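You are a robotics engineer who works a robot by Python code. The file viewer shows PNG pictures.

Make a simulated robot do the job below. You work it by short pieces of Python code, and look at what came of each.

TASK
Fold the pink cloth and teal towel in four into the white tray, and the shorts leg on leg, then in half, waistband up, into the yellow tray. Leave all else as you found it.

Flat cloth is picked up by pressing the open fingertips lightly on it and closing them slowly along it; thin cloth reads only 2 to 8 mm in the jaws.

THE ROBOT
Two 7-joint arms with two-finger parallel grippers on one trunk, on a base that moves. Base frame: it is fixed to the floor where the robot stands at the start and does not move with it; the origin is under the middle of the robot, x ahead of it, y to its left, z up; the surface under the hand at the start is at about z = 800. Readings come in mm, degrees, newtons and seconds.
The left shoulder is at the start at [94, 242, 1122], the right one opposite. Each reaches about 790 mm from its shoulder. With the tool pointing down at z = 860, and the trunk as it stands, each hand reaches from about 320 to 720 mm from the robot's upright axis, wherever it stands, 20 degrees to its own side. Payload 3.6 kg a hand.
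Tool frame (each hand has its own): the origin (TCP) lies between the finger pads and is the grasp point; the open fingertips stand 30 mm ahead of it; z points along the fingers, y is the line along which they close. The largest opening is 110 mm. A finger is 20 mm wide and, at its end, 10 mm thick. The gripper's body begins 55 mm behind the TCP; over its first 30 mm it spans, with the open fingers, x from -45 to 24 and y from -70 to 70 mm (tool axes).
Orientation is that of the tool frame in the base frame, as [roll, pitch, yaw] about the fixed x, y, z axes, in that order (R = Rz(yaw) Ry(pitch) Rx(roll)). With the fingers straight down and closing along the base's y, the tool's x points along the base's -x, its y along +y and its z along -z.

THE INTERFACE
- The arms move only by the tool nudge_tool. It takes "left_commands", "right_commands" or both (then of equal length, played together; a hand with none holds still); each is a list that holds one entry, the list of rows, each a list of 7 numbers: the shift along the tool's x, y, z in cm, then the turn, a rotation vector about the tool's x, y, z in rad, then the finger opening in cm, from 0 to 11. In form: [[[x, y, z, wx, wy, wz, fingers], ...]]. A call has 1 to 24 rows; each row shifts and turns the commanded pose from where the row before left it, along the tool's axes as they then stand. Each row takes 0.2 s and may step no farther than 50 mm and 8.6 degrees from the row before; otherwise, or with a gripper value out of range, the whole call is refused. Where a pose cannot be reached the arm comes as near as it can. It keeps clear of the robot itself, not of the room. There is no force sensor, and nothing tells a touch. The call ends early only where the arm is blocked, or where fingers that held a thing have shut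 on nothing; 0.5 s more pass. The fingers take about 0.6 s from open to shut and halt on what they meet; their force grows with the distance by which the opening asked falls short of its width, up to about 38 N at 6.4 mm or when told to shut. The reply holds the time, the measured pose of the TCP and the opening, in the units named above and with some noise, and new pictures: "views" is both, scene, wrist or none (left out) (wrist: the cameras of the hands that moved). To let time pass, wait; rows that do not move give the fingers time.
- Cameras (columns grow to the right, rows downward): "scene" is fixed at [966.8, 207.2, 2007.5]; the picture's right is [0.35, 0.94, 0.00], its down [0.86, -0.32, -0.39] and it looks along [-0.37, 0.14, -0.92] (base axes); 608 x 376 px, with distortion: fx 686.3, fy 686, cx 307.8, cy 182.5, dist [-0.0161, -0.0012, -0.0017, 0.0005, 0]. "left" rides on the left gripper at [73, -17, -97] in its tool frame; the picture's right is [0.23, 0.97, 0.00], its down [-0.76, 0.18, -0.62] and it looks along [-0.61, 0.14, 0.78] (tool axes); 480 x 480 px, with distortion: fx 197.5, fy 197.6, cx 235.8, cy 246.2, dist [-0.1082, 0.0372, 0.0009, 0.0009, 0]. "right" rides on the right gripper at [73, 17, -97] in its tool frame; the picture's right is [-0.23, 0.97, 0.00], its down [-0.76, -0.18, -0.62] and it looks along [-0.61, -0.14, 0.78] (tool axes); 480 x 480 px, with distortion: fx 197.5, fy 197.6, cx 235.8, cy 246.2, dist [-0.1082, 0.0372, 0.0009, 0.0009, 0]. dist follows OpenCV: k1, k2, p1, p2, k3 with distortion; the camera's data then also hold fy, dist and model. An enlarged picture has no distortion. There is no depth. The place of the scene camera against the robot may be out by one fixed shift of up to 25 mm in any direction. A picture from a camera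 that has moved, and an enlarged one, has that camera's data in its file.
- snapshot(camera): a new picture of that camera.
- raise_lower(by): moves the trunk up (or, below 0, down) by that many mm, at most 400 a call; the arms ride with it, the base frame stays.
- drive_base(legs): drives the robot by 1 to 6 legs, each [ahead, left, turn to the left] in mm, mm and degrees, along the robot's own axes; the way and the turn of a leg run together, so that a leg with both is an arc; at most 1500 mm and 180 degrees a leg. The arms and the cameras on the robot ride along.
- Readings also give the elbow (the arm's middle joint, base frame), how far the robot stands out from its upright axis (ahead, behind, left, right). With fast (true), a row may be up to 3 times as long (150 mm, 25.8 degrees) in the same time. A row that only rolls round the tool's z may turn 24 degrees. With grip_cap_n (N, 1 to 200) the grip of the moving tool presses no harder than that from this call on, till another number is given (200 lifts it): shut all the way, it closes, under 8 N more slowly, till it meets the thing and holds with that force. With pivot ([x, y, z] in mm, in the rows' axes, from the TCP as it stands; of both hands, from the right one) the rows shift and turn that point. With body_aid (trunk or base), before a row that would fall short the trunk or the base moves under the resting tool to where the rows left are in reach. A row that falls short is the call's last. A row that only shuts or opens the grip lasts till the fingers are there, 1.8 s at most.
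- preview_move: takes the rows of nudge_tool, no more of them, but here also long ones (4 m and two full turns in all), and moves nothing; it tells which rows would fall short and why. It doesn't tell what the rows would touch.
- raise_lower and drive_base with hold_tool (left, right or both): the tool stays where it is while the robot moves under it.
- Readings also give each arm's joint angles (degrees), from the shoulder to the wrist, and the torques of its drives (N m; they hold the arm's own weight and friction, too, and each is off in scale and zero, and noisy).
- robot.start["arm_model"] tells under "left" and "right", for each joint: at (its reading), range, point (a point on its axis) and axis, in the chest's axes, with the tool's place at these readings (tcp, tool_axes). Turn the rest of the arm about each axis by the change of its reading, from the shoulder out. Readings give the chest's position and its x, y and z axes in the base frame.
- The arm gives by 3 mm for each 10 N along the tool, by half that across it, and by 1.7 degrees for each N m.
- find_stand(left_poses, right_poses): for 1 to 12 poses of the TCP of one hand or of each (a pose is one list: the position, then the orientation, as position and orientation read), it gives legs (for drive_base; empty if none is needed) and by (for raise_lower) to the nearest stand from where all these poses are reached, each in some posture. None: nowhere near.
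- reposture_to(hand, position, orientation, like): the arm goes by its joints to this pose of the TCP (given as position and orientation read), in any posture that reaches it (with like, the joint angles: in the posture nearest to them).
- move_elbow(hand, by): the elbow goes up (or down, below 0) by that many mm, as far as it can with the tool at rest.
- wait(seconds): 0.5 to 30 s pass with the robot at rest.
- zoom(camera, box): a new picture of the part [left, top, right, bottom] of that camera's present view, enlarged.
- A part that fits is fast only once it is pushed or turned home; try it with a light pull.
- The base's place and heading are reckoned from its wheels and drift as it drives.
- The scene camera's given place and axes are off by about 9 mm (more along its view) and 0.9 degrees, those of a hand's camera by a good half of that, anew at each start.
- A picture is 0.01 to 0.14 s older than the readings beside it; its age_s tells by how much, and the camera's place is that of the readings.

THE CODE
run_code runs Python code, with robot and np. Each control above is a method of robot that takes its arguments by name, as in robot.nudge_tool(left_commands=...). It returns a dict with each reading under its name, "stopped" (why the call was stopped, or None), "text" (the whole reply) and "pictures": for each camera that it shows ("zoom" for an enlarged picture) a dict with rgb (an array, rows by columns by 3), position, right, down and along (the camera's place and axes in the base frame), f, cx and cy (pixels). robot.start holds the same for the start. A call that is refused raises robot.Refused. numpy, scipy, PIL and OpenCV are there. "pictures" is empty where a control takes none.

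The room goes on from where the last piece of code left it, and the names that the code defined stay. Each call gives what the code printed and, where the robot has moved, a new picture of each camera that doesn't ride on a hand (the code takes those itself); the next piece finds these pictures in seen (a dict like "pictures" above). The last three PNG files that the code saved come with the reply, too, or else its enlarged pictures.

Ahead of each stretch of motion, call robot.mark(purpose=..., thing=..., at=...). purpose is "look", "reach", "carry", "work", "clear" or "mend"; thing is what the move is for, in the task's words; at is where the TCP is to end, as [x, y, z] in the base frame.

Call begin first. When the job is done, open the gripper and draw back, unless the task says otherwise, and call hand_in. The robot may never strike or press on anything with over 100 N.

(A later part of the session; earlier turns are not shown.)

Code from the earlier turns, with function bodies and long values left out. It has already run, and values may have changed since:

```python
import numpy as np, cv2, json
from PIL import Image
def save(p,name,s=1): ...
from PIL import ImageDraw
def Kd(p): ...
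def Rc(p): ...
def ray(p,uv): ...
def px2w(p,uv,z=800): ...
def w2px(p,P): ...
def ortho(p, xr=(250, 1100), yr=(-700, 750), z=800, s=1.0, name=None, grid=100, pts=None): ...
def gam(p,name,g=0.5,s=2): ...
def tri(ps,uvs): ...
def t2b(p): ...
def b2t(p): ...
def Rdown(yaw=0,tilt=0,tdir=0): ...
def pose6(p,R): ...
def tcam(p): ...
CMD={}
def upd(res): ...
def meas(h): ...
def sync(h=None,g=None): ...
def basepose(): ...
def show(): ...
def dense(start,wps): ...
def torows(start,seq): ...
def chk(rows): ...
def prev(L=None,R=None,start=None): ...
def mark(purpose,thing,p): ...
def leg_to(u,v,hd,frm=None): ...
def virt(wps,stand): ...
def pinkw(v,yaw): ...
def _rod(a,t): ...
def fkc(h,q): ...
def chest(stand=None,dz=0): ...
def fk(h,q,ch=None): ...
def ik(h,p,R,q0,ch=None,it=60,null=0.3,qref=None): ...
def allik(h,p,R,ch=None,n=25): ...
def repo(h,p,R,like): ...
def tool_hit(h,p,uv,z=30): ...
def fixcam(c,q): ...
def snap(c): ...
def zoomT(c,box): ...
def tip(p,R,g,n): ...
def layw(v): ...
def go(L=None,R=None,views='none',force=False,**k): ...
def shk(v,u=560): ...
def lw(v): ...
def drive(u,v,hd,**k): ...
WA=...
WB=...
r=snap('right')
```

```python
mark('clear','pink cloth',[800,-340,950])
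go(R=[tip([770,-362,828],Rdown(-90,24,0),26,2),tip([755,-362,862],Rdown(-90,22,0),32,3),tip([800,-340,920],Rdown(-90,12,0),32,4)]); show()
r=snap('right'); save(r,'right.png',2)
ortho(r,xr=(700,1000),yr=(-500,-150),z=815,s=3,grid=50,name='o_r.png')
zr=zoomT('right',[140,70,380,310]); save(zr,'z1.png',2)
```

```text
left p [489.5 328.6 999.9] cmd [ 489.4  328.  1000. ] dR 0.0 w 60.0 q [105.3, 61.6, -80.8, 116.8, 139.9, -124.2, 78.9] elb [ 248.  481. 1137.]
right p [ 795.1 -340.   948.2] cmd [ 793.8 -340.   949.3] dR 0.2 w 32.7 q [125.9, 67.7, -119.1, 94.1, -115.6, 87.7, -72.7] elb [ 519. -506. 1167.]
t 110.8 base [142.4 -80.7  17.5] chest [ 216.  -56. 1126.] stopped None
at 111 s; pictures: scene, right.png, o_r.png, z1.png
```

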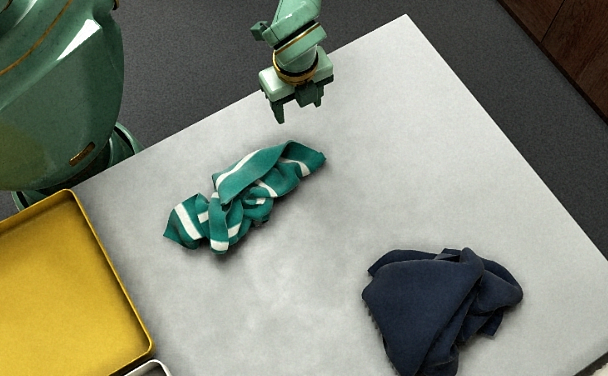

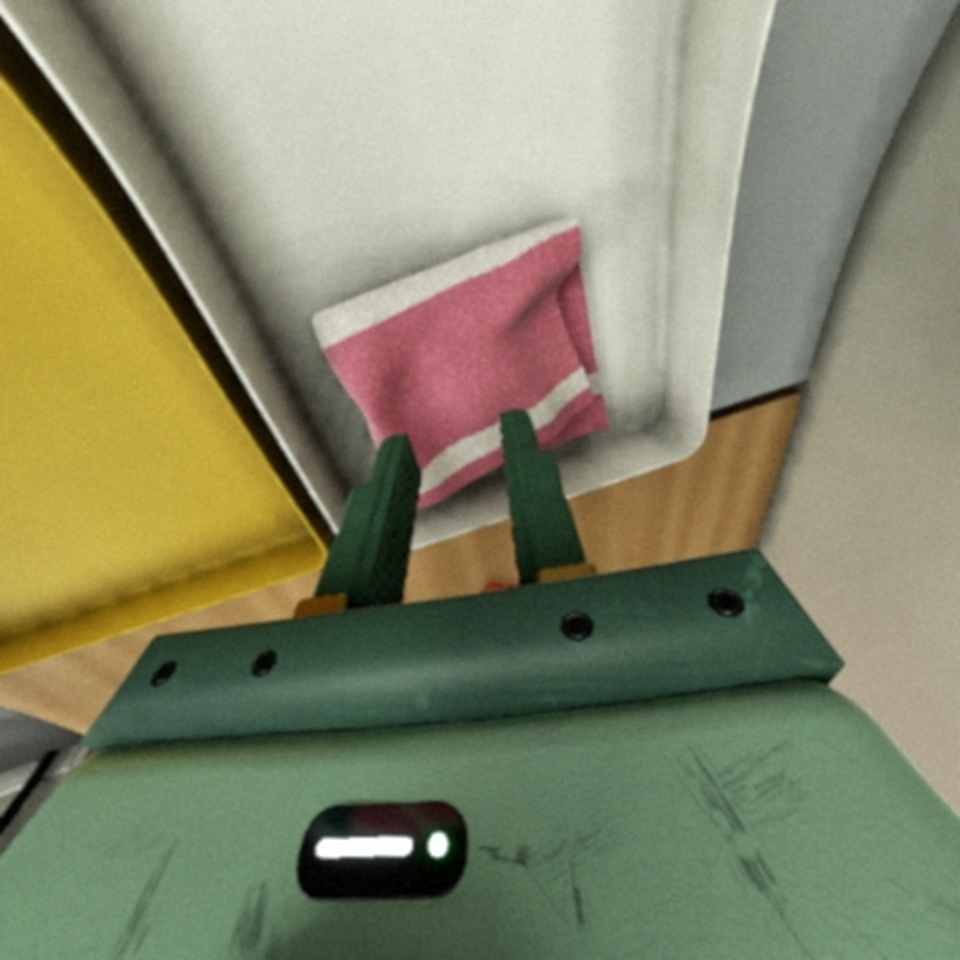

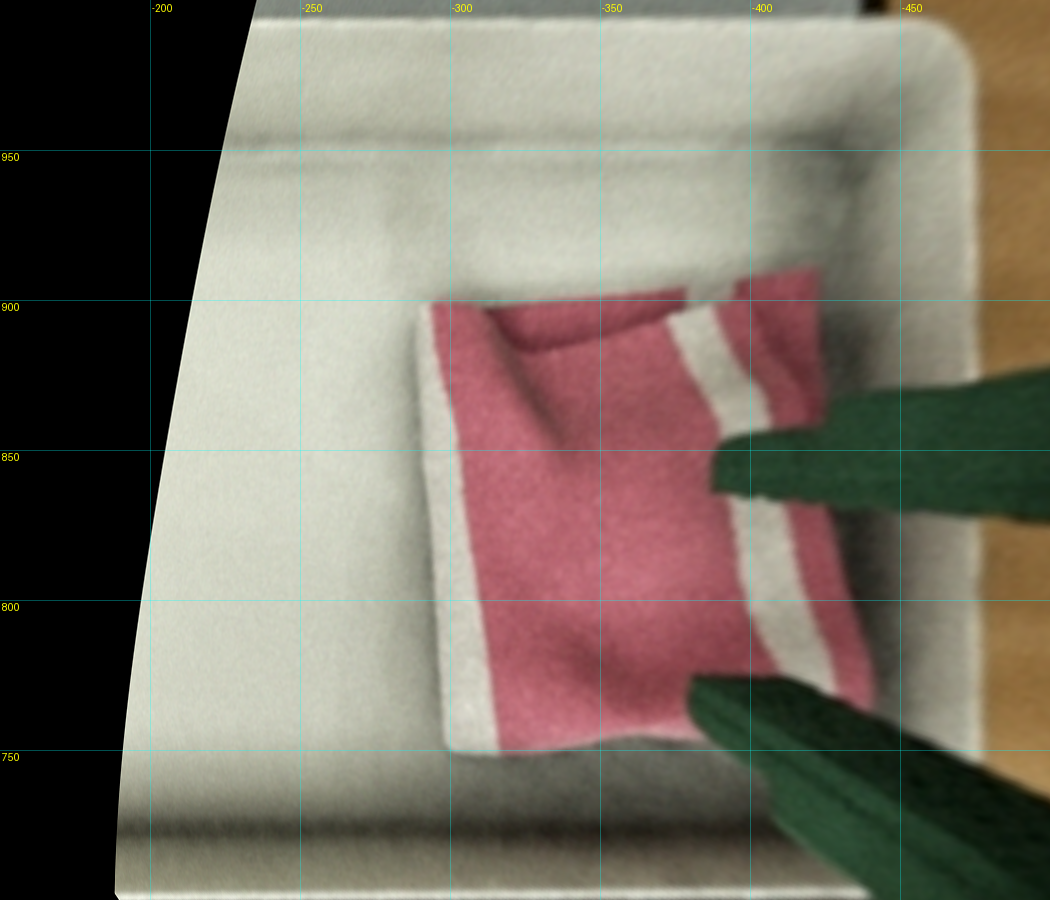

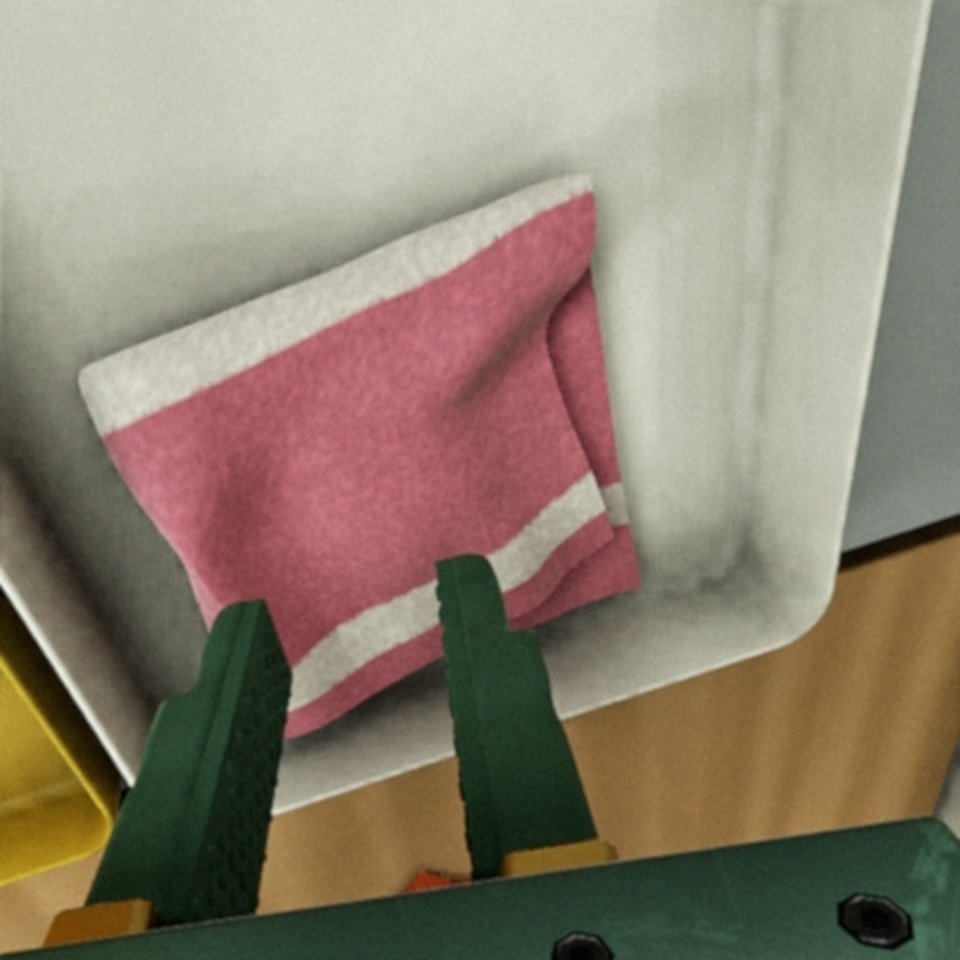

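```python
pinkview=r
zl=zoomT('left',[0,60,270,260]); save(zl,'z2.png',2.2)
zs=zoomT('scene',[155,130,335,262]); save(zs,'z1.png',2)
zs2=zoomT('scene',[205,165,275,225]); save(zs2,'z3.png',1.6)
```

```text
at 111 s; pictures: z2.png, z1.png, z3.png
```

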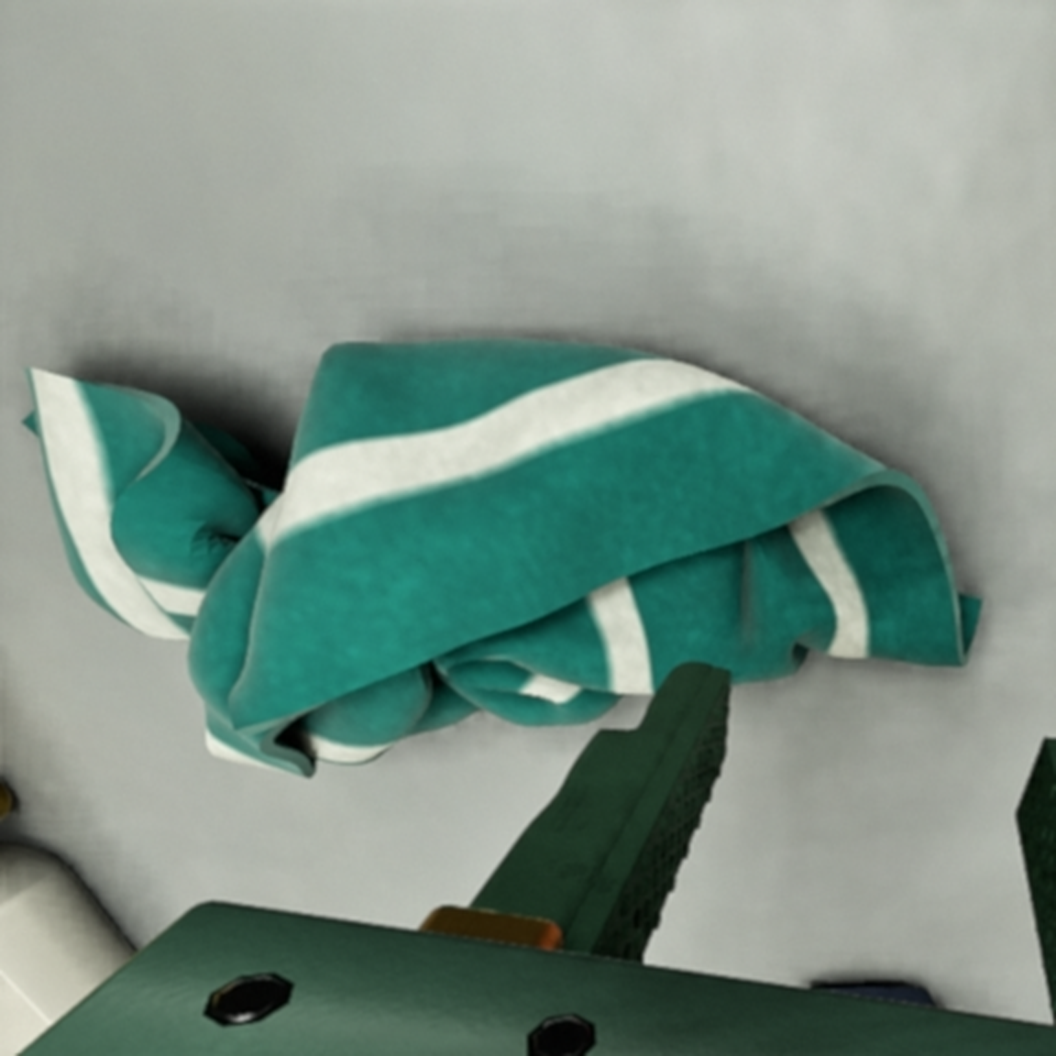

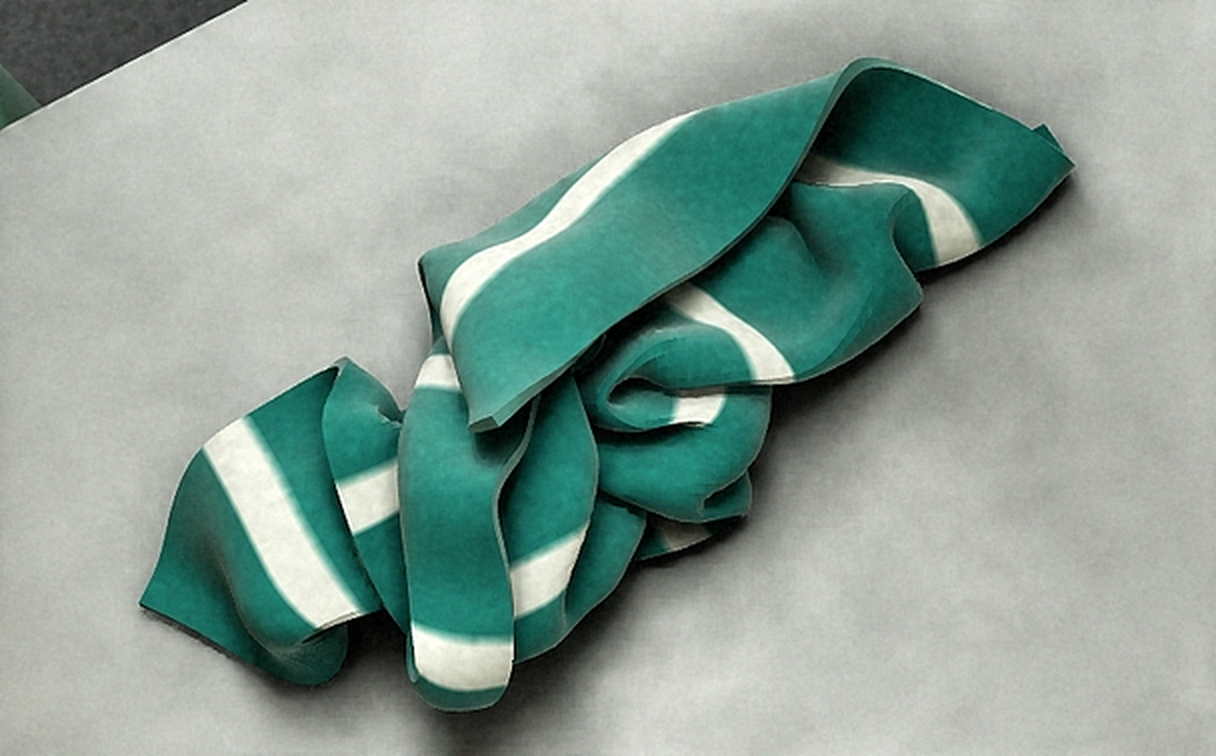

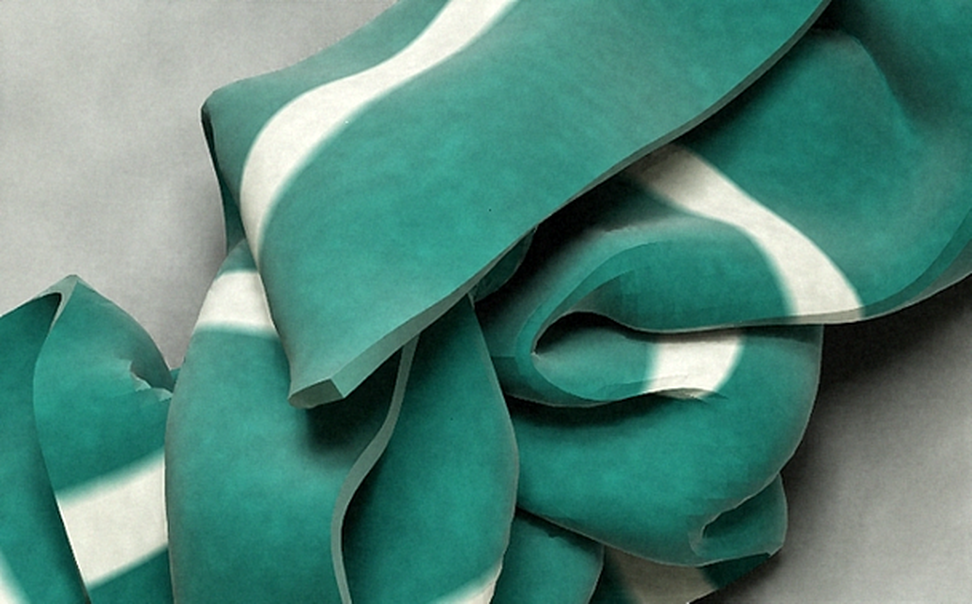

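```python
def P2(p,uv,s): return (np.array(uv,float)+0.5)/s-0.5
print('C tip', px2w(zl,[P2(zl,(982,600),2.2)],804).round(1), px2w(zs,[P2(zs,(1045,125),2)],804).round(1))
print('A tip', px2w(zl,[P2(zl,(22,420),2.2)],804).round(1), px2w(zs,[P2(zs,(140,602),2)],804).round(1))
sc=snap('scene')
P,R=meas('left'); tips=np.array([P+R@[0,s*35,30] for s in(-1,1)]); print(tips.round(1), w2px(sc,tips).round(1))
zt=zoomT('scene',[255,75,345,135]); print(w2px(zt,tips)*2); save(zt,'z1.png',2)
```

```text
C tip [[509.8 364.4 804. ]] [[511.6 338.5 804. ]]
A tip [[509.7  23.2 804. ]] [[499.6  -1.4 804. ]]
[[488.  293.7 969.8]
 [491.4 363.6 970. ]] [[293.6 112. ]
 [328.8  94.5]]
[[527.65679108 465.17304614]
 [971.0363448  245.55921992]]
at 111 s; pictures: z1.png
```

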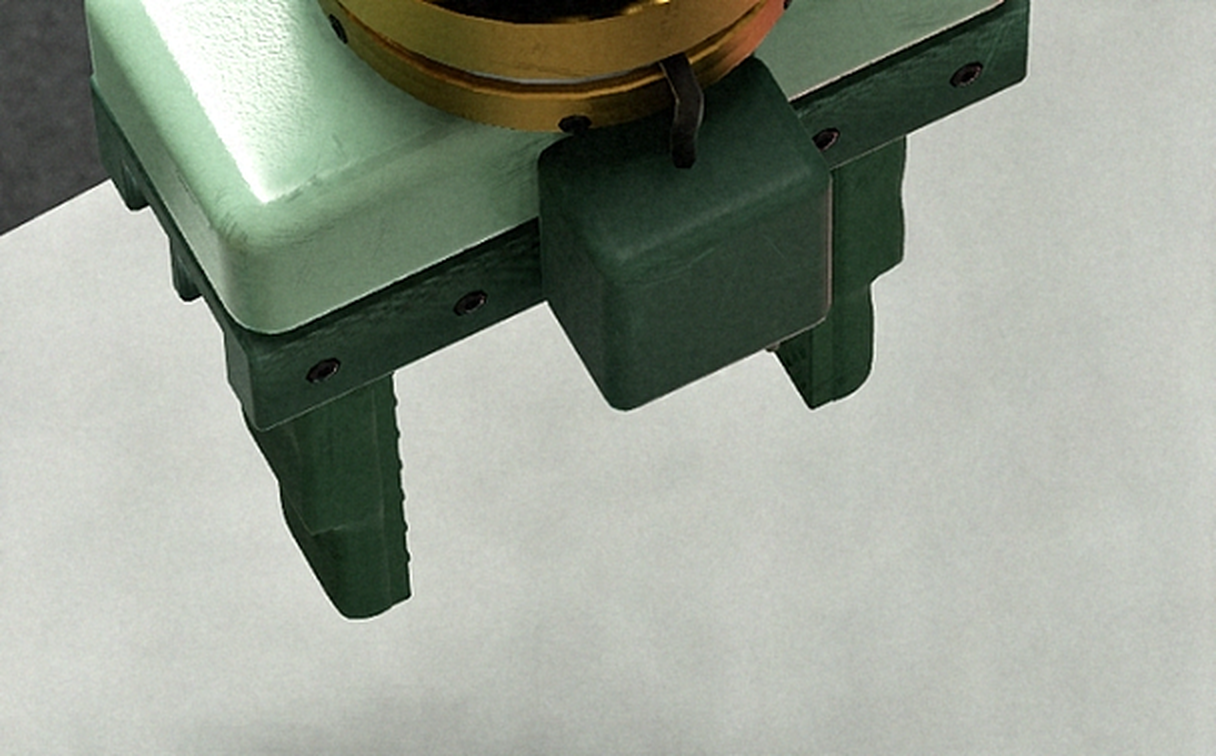

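```python
P,R=meas('left'); tipc=np.array([P+R@[-9,s*30,30] for s in(-1,1)])
hit=px2w(zt,[P2(zt,(410,596),2),P2(zt,(813,408),2)],tipc[:,2].mean()); print(tipc.round(1),hit.round(1),(tipc-hit).round(1))
SCOFF=np.array([4.,26,0]); zs['position']=b2t([966.8,207.2,2007.5])+SCOFF
pairs={'B':((235,728),(490,422)),'loopB':((885,478),(865,62)),'Cfold':((965,665),(1074,165)),'Ctip':((982,600),(1045,125)),'stripe1':((850,656),(958,258)),'stripe2':((630,692),(775,381)),'sideB':((335,345),(422,260)),'A':((22,420),(140,602))}
for k,(a,b) in pairs.items():
    X,e=tri([zl,zs],[P2(zl,a,2.2),P2(zs,b,2)]); print(k,X.round(),np.round(e,1))
```

```text
[[497.2 298.3 969.8]
 [500.1 358.2 970.1]] [[496.6 269.4 969.9]
 [501.2 331.3 969.9]] [[ 0.6 28.8 -0.1]
 [-1.  26.9  0.1]]
B [552. 142. 906.] [2. 2.]
loopB [470. 320. 822.] [0.4 0.4]
Cfold [536. 363. 809.] [0.2 0.2]
Ctip [512. 366. 796.] [0.6 0.6]
stripe1 [542. 314. 804.] [1. 1.]
stripe2 [559. 233. 835.] [0.4 0.4]
sideB [462. 157. 837.] [0.6 0.6]
A [507.  26. 808.] [2. 2.]
at 111 s; pictures: none, as the robot has not moved
```

```python
mark('reach','teal towel',[545,135,985])
drive(0,200,0)
CMD['right'][2]=32.7
res=repo('right',[542,130,985],Rdown(82,10,90),[95,25,-89,94,115,-110,16]); show()
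r=snap('right'); save(r,'right.png',2); l=snap('left'); save(l,'left.png',2)
```

```text
left p [457.  477.9 999.8] cmd [456.8 477.7 999.9] dR 0.0 w 60.0 q [105.3, 61.6, -80.8, 116.9, 140.0, -124.3, 79.0] elb [ 275.  698. 1137.]
right p [542.2 130.4 985.2] cmd [542. 130. 985.] dR 0.1 w 32.7 q [103.3, 23.4, -82.6, 87.7, 129.9, -108.1, 16.5] elb [ 389. -146. 1132.]
t 118.9 base [ -0.3 198.9  -0.7] chest [  77.  198. 1126.] stopped None
at 119 s; pictures: scene, right.png, left.png
```

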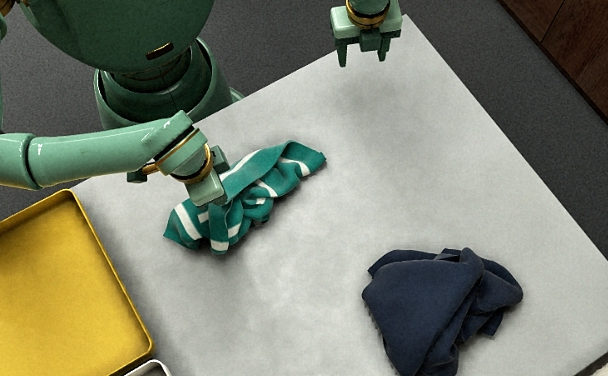

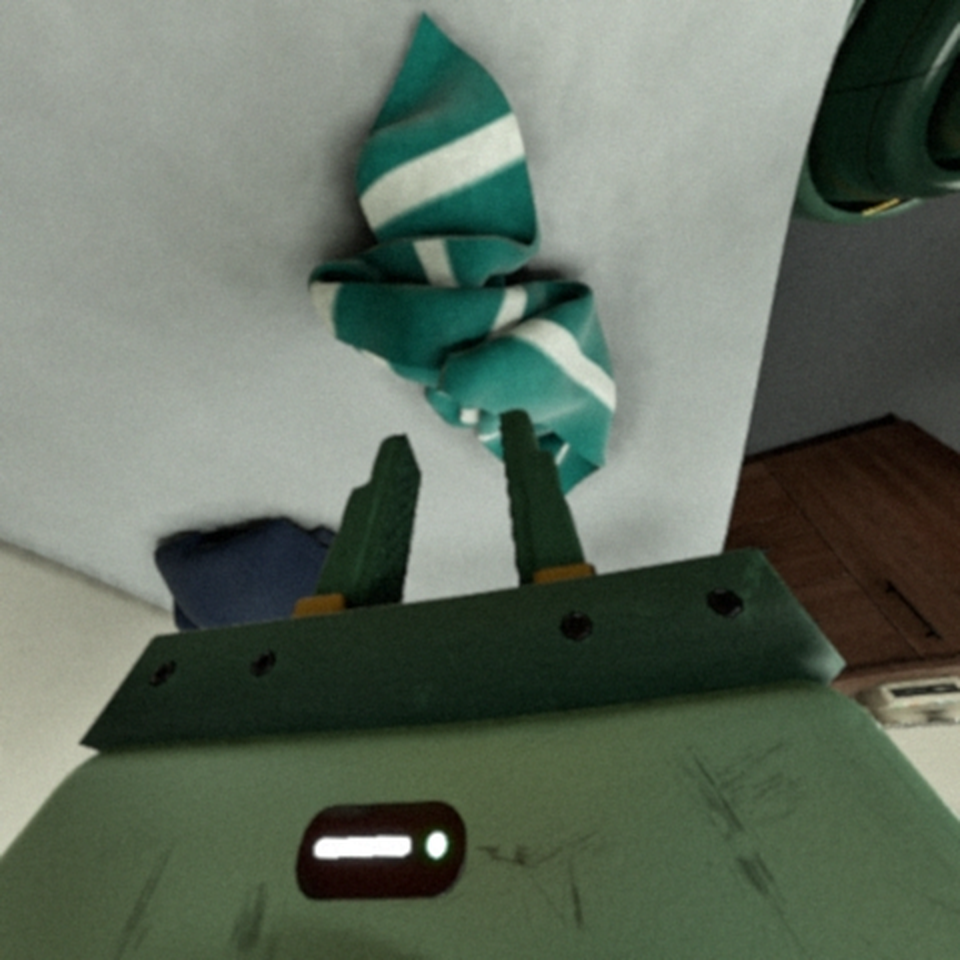

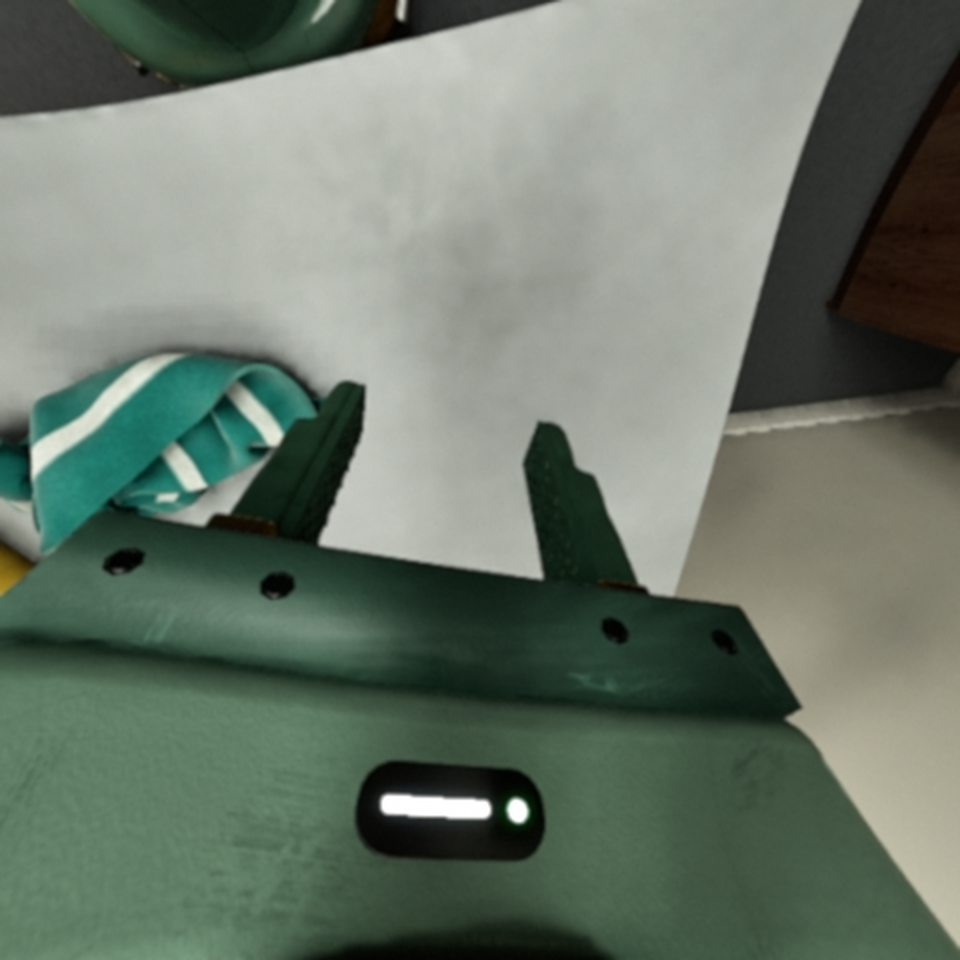

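```python
zr=zoomT('right',[150,100,320,270]); save(zr,'z1.png',2)
print('A', px2w(r,[P2(r,(425,13),2)],806).round(1), px2w(zs,[P2(zs,(140,602),2)],806).round(1))
print(w2px(zr,[[552,142,906],[462,157,837]])*2)
print(tri([r,l],[P2(r,(445,356),2),P2(l,(44,553),2)]))
print(tri([r,zs],[P2(r,(445,356),2),P2(zs,(490,422),2)]))
print(tri([r,zs],[P2(r,(585,283),2),P2(zs,(422,260),2)]))
print(tri([r,zs],[P2(r,(312,282),2),P2(zs,(412,660),2)]))
print(tri([r,zs],[P2(r,(510,288),2),P2(zs,(420,370),2)]))
```

```text
A [[509.1  26.  806. ]] [[504.4  24.6 806. ]]
[[410.49939376 548.05102032]
 [829.8721562  273.6397991 ]]
(array([551.42759597, 132.99974995, 899.64348311]), [np.float64(5.0394525001653), np.float64(5.0394525001650985)])
(array([546.56823424, 139.44092398, 890.05327405]), [np.float64(3.940841395590902), np.float64(3.9408413955908883)])
(array([464.28136758, 154.7462797 , 834.42803959]), [np.float64(4.415901843927727), np.float64(4.415901843927746)])
(array([592.35547775,  85.8169439 , 873.62903026]), [np.float64(0.4035879006572487), np.float64(0.40358790065708566)])
(array([507.1533439 , 132.56096668, 859.06149399]), [np.float64(3.977335682711486), np.float64(3.9773356827115265)])
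at 119 s; pictures: z1.png
```

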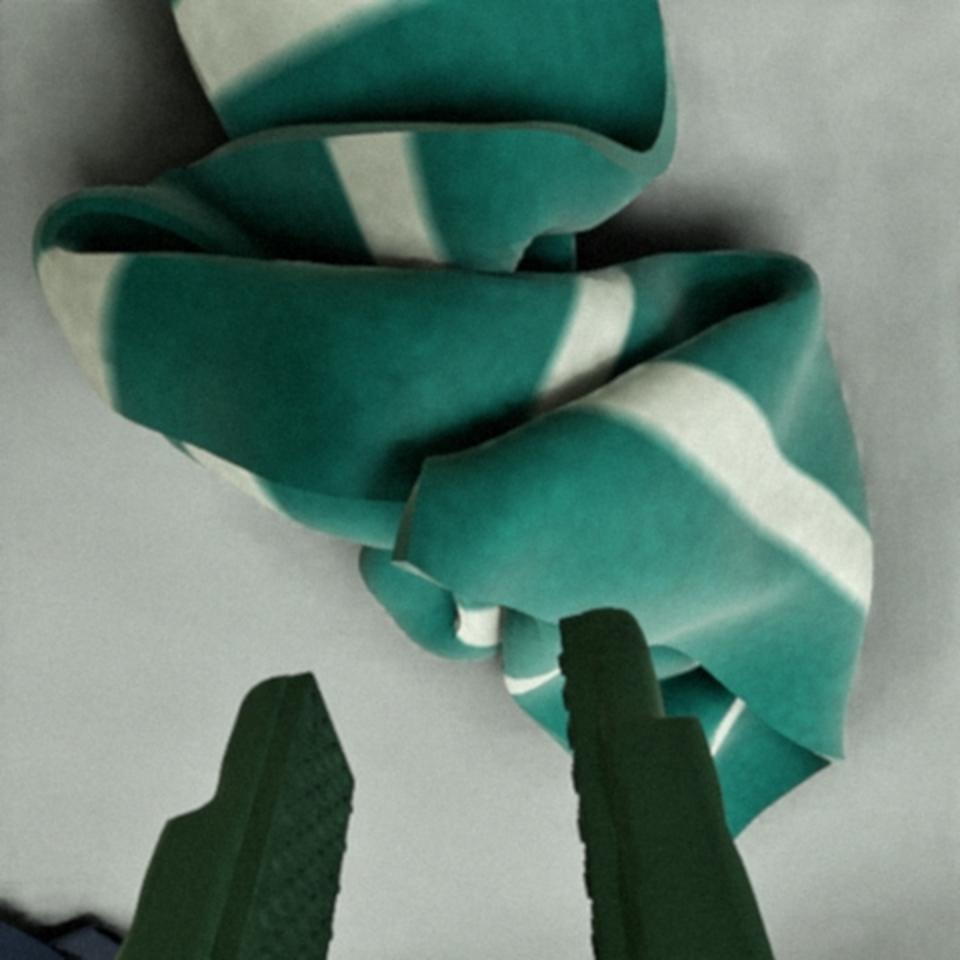

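```python
def epi(pa,uv,pb,zs_=range(810,921,10)):
    return np.array([w2px(pb,px2w(pa,[uv],z))[0] for z in zs_])
I=Image.fromarray(zr['rgb']).resize((960,960),Image.LANCZOS);D=ImageDraw.Draw(I)
for name,uv,col in(('a',(497,500),'red'),('b',(525,430),'yellow'),('c',(505,600),'cyan'),('d',(570,362),'magenta')):
    E=epi(zs,P2(zs,uv,2),zr)*2+0.5
    for z,e in zip(range(810,921,10),E): D.ellipse([e[0]-2,e[1]-2,e[0]+2,e[1]+2],fill=col); D.text((e[0]+4,e[1]-4),str(z),fill=col)
    print(name,px2w(zs,[P2(zs,uv,2)],880).round())
I.save('z1.png')
print(tri([zl,zs],[P2(zl,(312,775),2.2),P2(zs,(497,500),2)]))
```

```text
a [[563. 133. 880.]]
b [[548. 152. 880.]]
c [[593. 119. 880.]]
d [[536. 175. 880.]]
(array([573.9305621 , 138.80879652, 890.62822167]), [np.float64(9.25875800824394), np.float64(9.258758008243937)])
at 119 s; pictures: z1.png
```

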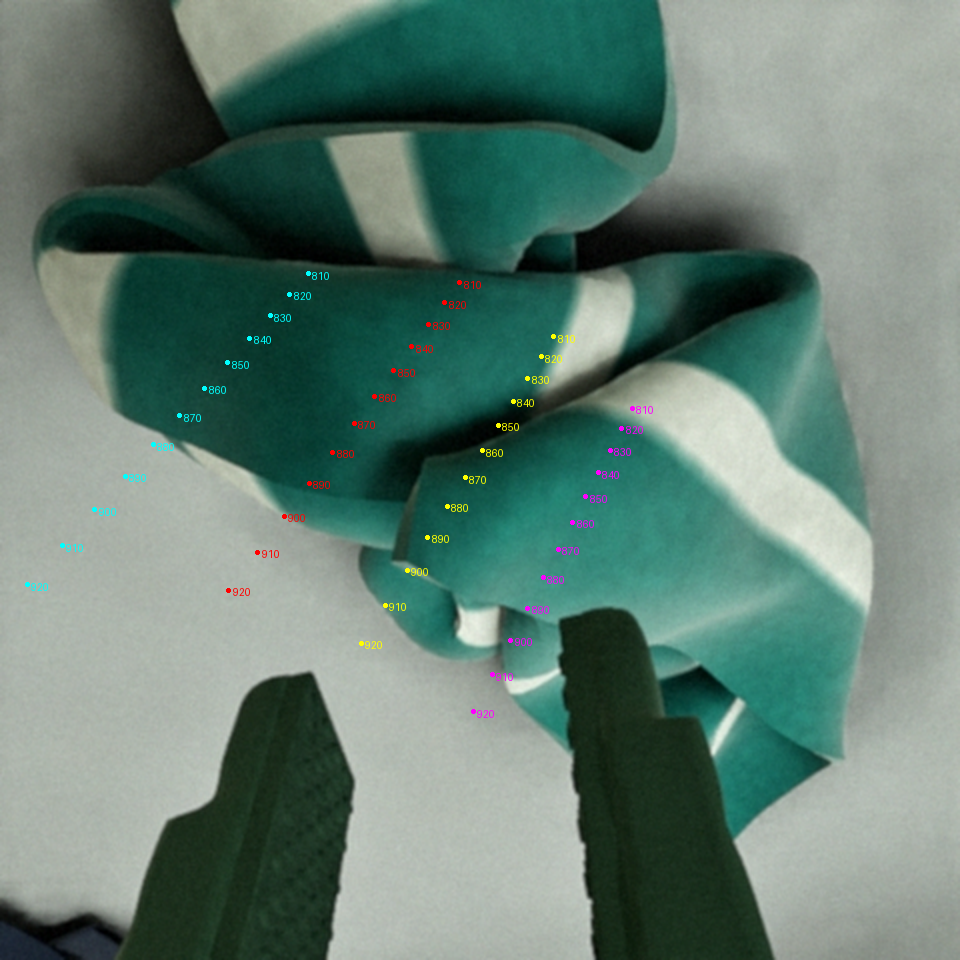

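```python
Rg=Rdown(82,10,90)
mark('reach','teal towel',[537,159,907])
go(R=[tip([538,158,920],Rg,60,3),tip([537,164,877],Rg,60,3)]); show()
zr=zoomT('right',[150,120,320,290]); save(zr,'z1.png',1.6)
zl=zoomT('left',[0,150,180,330]); save(zl,'z2.png',1.6)
```

```text
left p [457.1 477.8 999.7] cmd [456.8 477.7 999.9] dR 0.0 w 60.0 q [105.3, 61.6, -80.8, 116.9, 140.0, -124.3, 79.0] elb [ 275.  698. 1137.]
right p [537.3 158.9 906.7] cmd [537.  158.8 906.5] dR 0.3 w 59.7 q [94.5, 19.4, -84.4, 86.6, 118.1, -100.8, 14.8] elb [ 393. -124. 1085.]
t 120.5 base [ -0.3 198.9  -0.7] chest [  77.  198. 1126.] stopped None
at 121 s; pictures: scene, z1.png, z2.png
```

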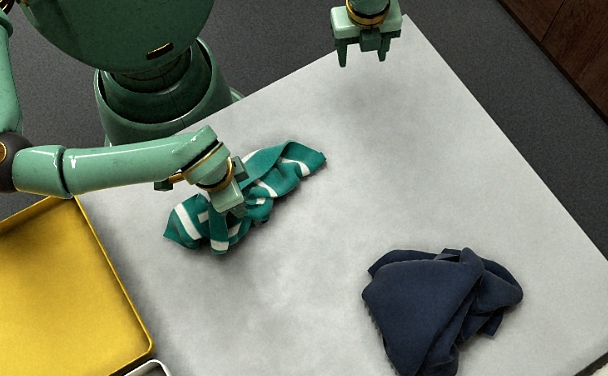

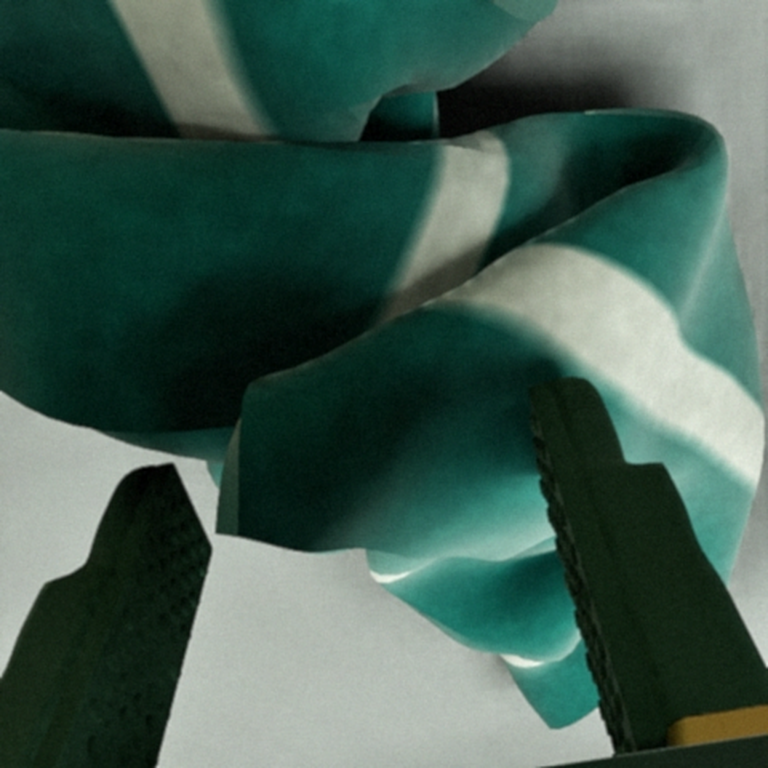

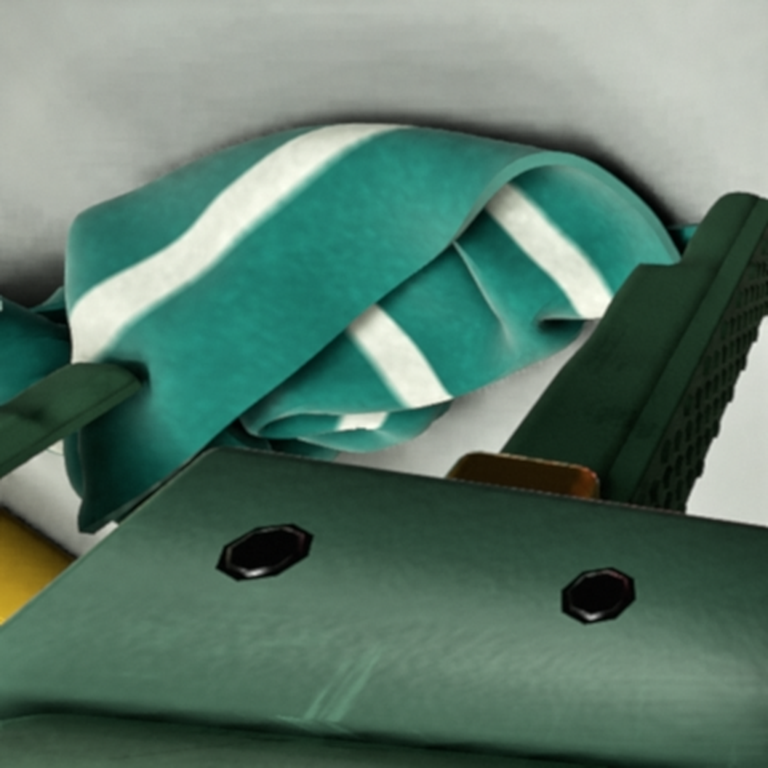

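```python
go(R=[tip([540,164,877],Rg,0,6)]); show()
zr=zoomT('right',[150,120,320,290]); save(zr,'z1.png',1.6)
zl=zoomT('left',[0,150,180,330]); save(zl,'z2.png',1.6)
```

```text
left p [457.  477.9 999.8] cmd [456.8 477.7 999.9] dR 0.0 w 60.0 q [105.3, 61.6, -80.8, 116.9, 140.0, -124.3, 79.0] elb [ 275.  698. 1137.]
right p [539.9 158.9 907. ] cmd [540.  158.8 906.5] dR 0.2 w 3.4 q [94.4, 19.4, -84.2, 86.2, 117.6, -100.5, 14.3] elb [ 393. -124. 1084.]
t 127.7 base [ -0.3 198.9  -0.7] chest [  77.  198. 1126.] stopped None
at 128 s; pictures: scene, z1.png, z2.png
```

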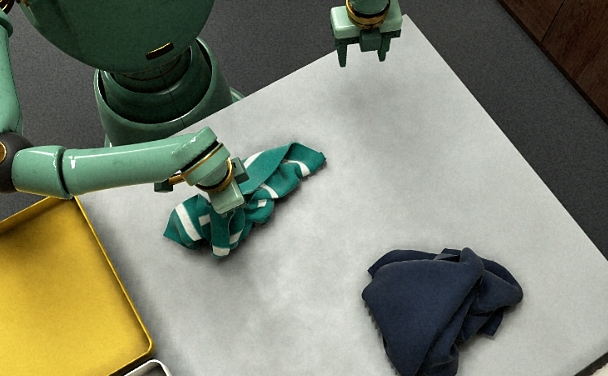

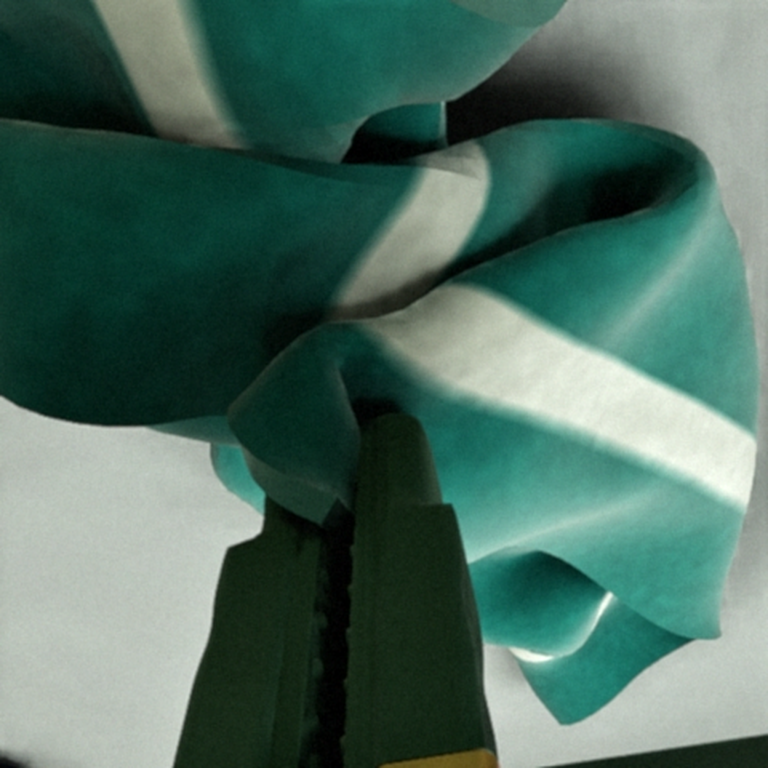

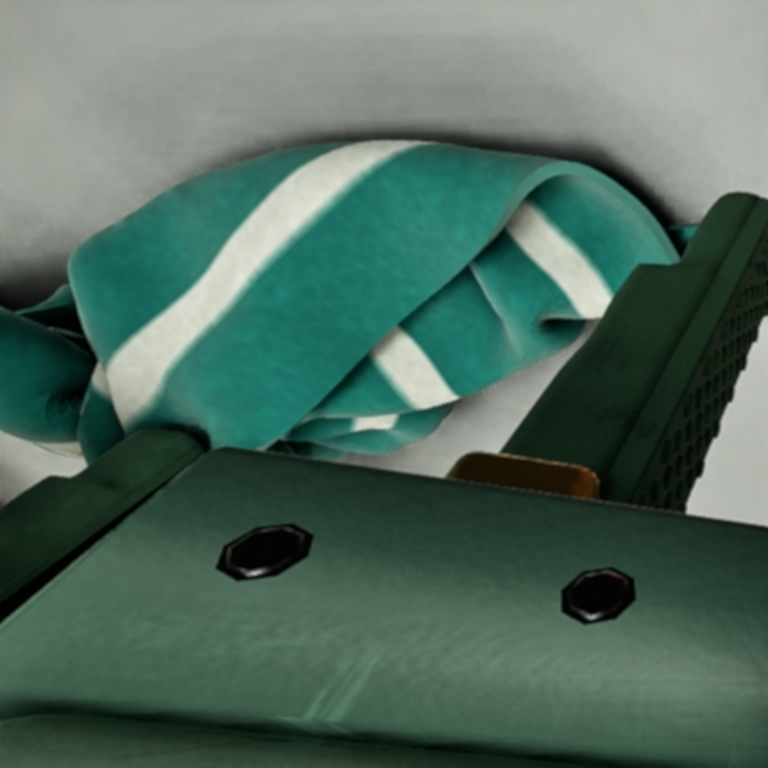

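```python
mark('work','teal towel',[480,100,1100])
go(R=[tip([510,140,970],Rdown(86,15,60),0,4),tip([490,110,1070],Rdown(90,25,35),0,5)]); show()
l=snap('left'); save(l,'left.png',2)
zs=zoomT('scene',[130,90,350,270]); save(zs,'z1.png',2)
```

```text
left p [456.9 477.9 999.7] cmd [456.8 477.7 999.9] dR 0.0 w 60.0 q [105.3, 61.6, -80.8, 116.9, 140.0, -124.3, 79.0] elb [ 275.  698. 1137.]
right p [ 479.3  103.1 1097.1] cmd [ 479.6  102.7 1097.2] dR 0.1 w 3.0 q [115.0, 37.1, -76.0, 116.3, 124.5, -105.4, 23.6] elb [ 348. -213. 1188.]
t 130.0 base [ -0.3 198.9  -0.7] chest [  77.  198. 1126.] stopped None
at 131 s; pictures: scene, left.png, z1.png
```

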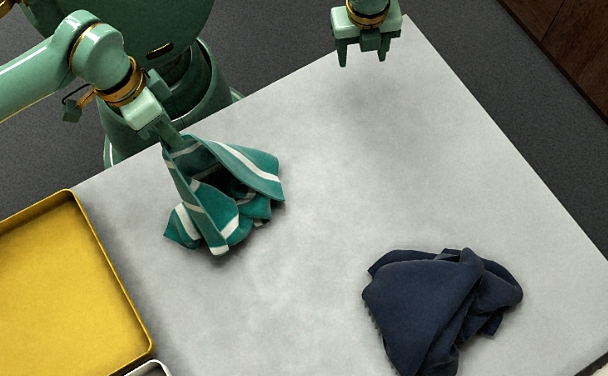

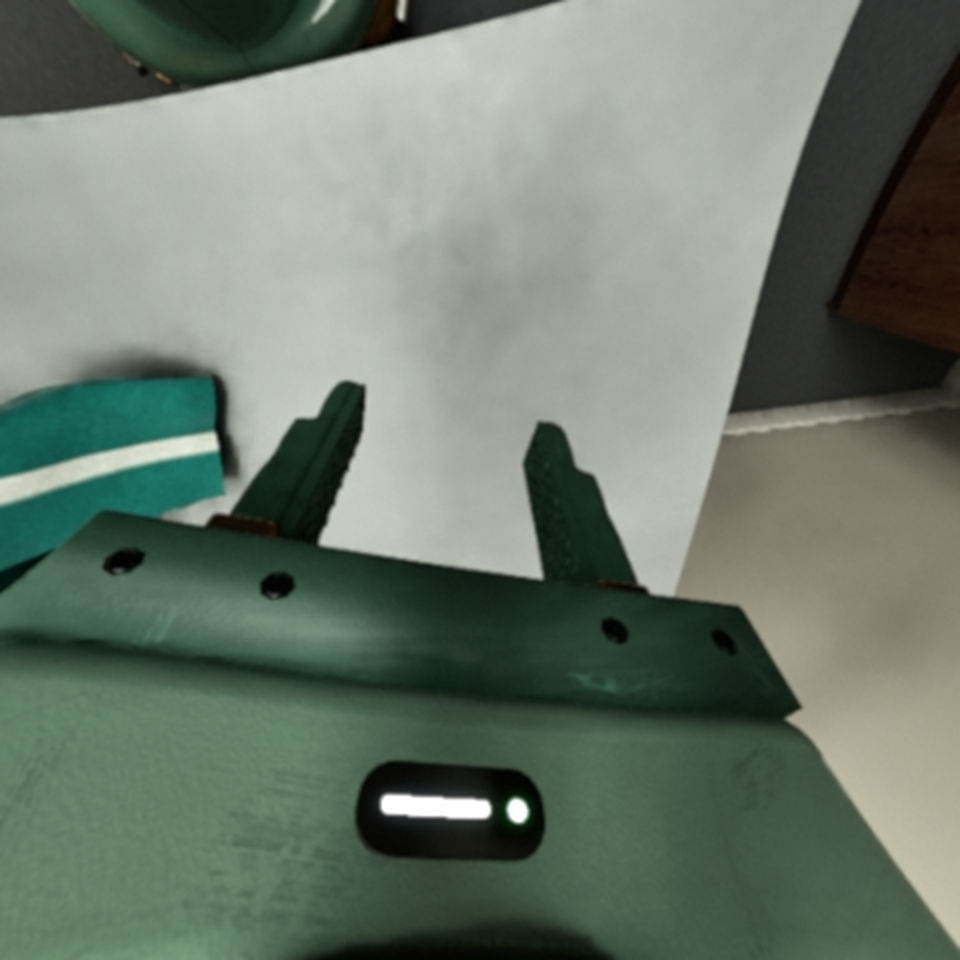

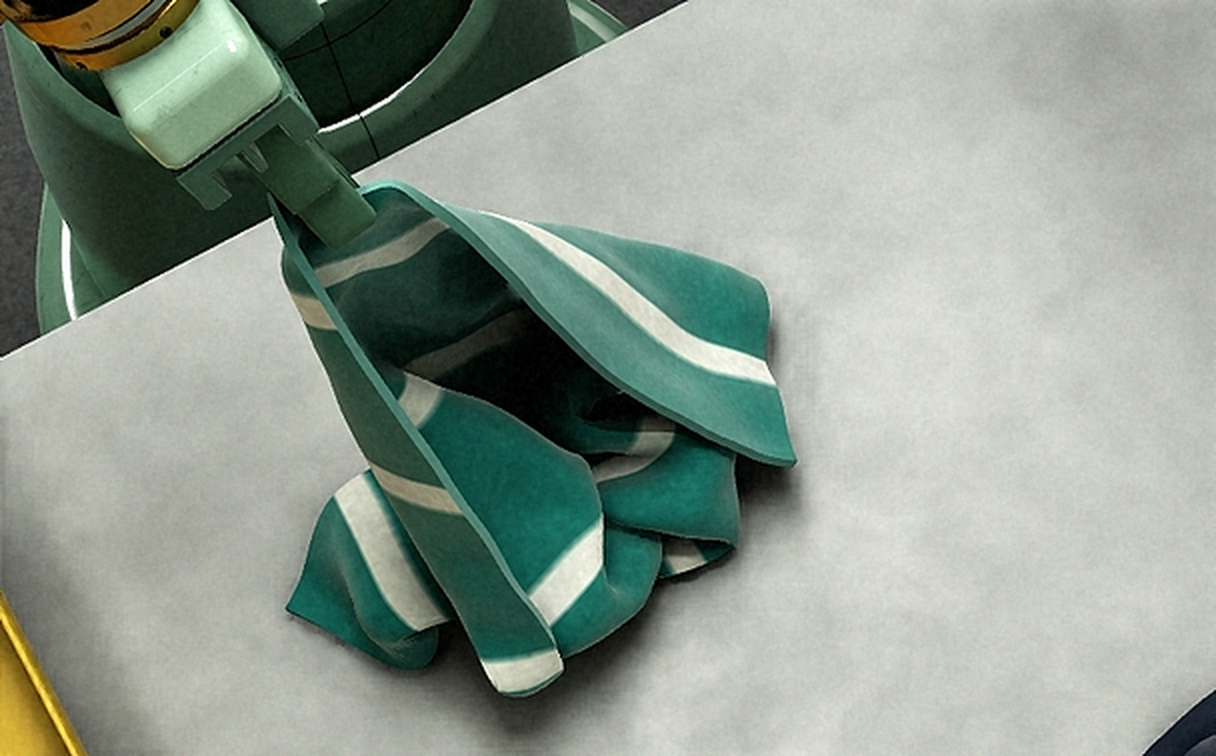

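```python
zl=zoomT('left',[0,150,150,300]); save(zl,'z2.png',2)
for k,a,b in(('C',(223,493),(795,463)),('stripe',(218,443),(770,372)),('fold',(214,376),(768,290))):
    X,e=tri([l,zs],[P2(l,a,2),P2(zs,b,2)]); print(k,X.round(),np.round(e,1))
I=Image.fromarray(zl['rgb']).resize((960,960),Image.LANCZOS);D=ImageDraw.Draw(I)
for name,uv,col in(('a',(730,445),'red'),('b',(640,398),'yellow'),('c',(720,360),'magenta')):
    rg=range(810,981,10);E=epi(zs,P2(zs,uv,2),zl,rg)*2+0.5
    for z,e in zip(rg,E): D.ellipse([e[0]-2,e[1]-2,e[0]+2,e[1]+2],fill=col); D.text((e[0]+4,e[1]-4),str(z),fill=col)
I.save('z2.png')
```

```text
C [571. 245. 828.] [1.5 1.5]
stripe [526. 261. 819.] [0.4 0.4]
fold [479. 282. 804.] [6. 6.]
at 131 s; pictures: z2.png
```

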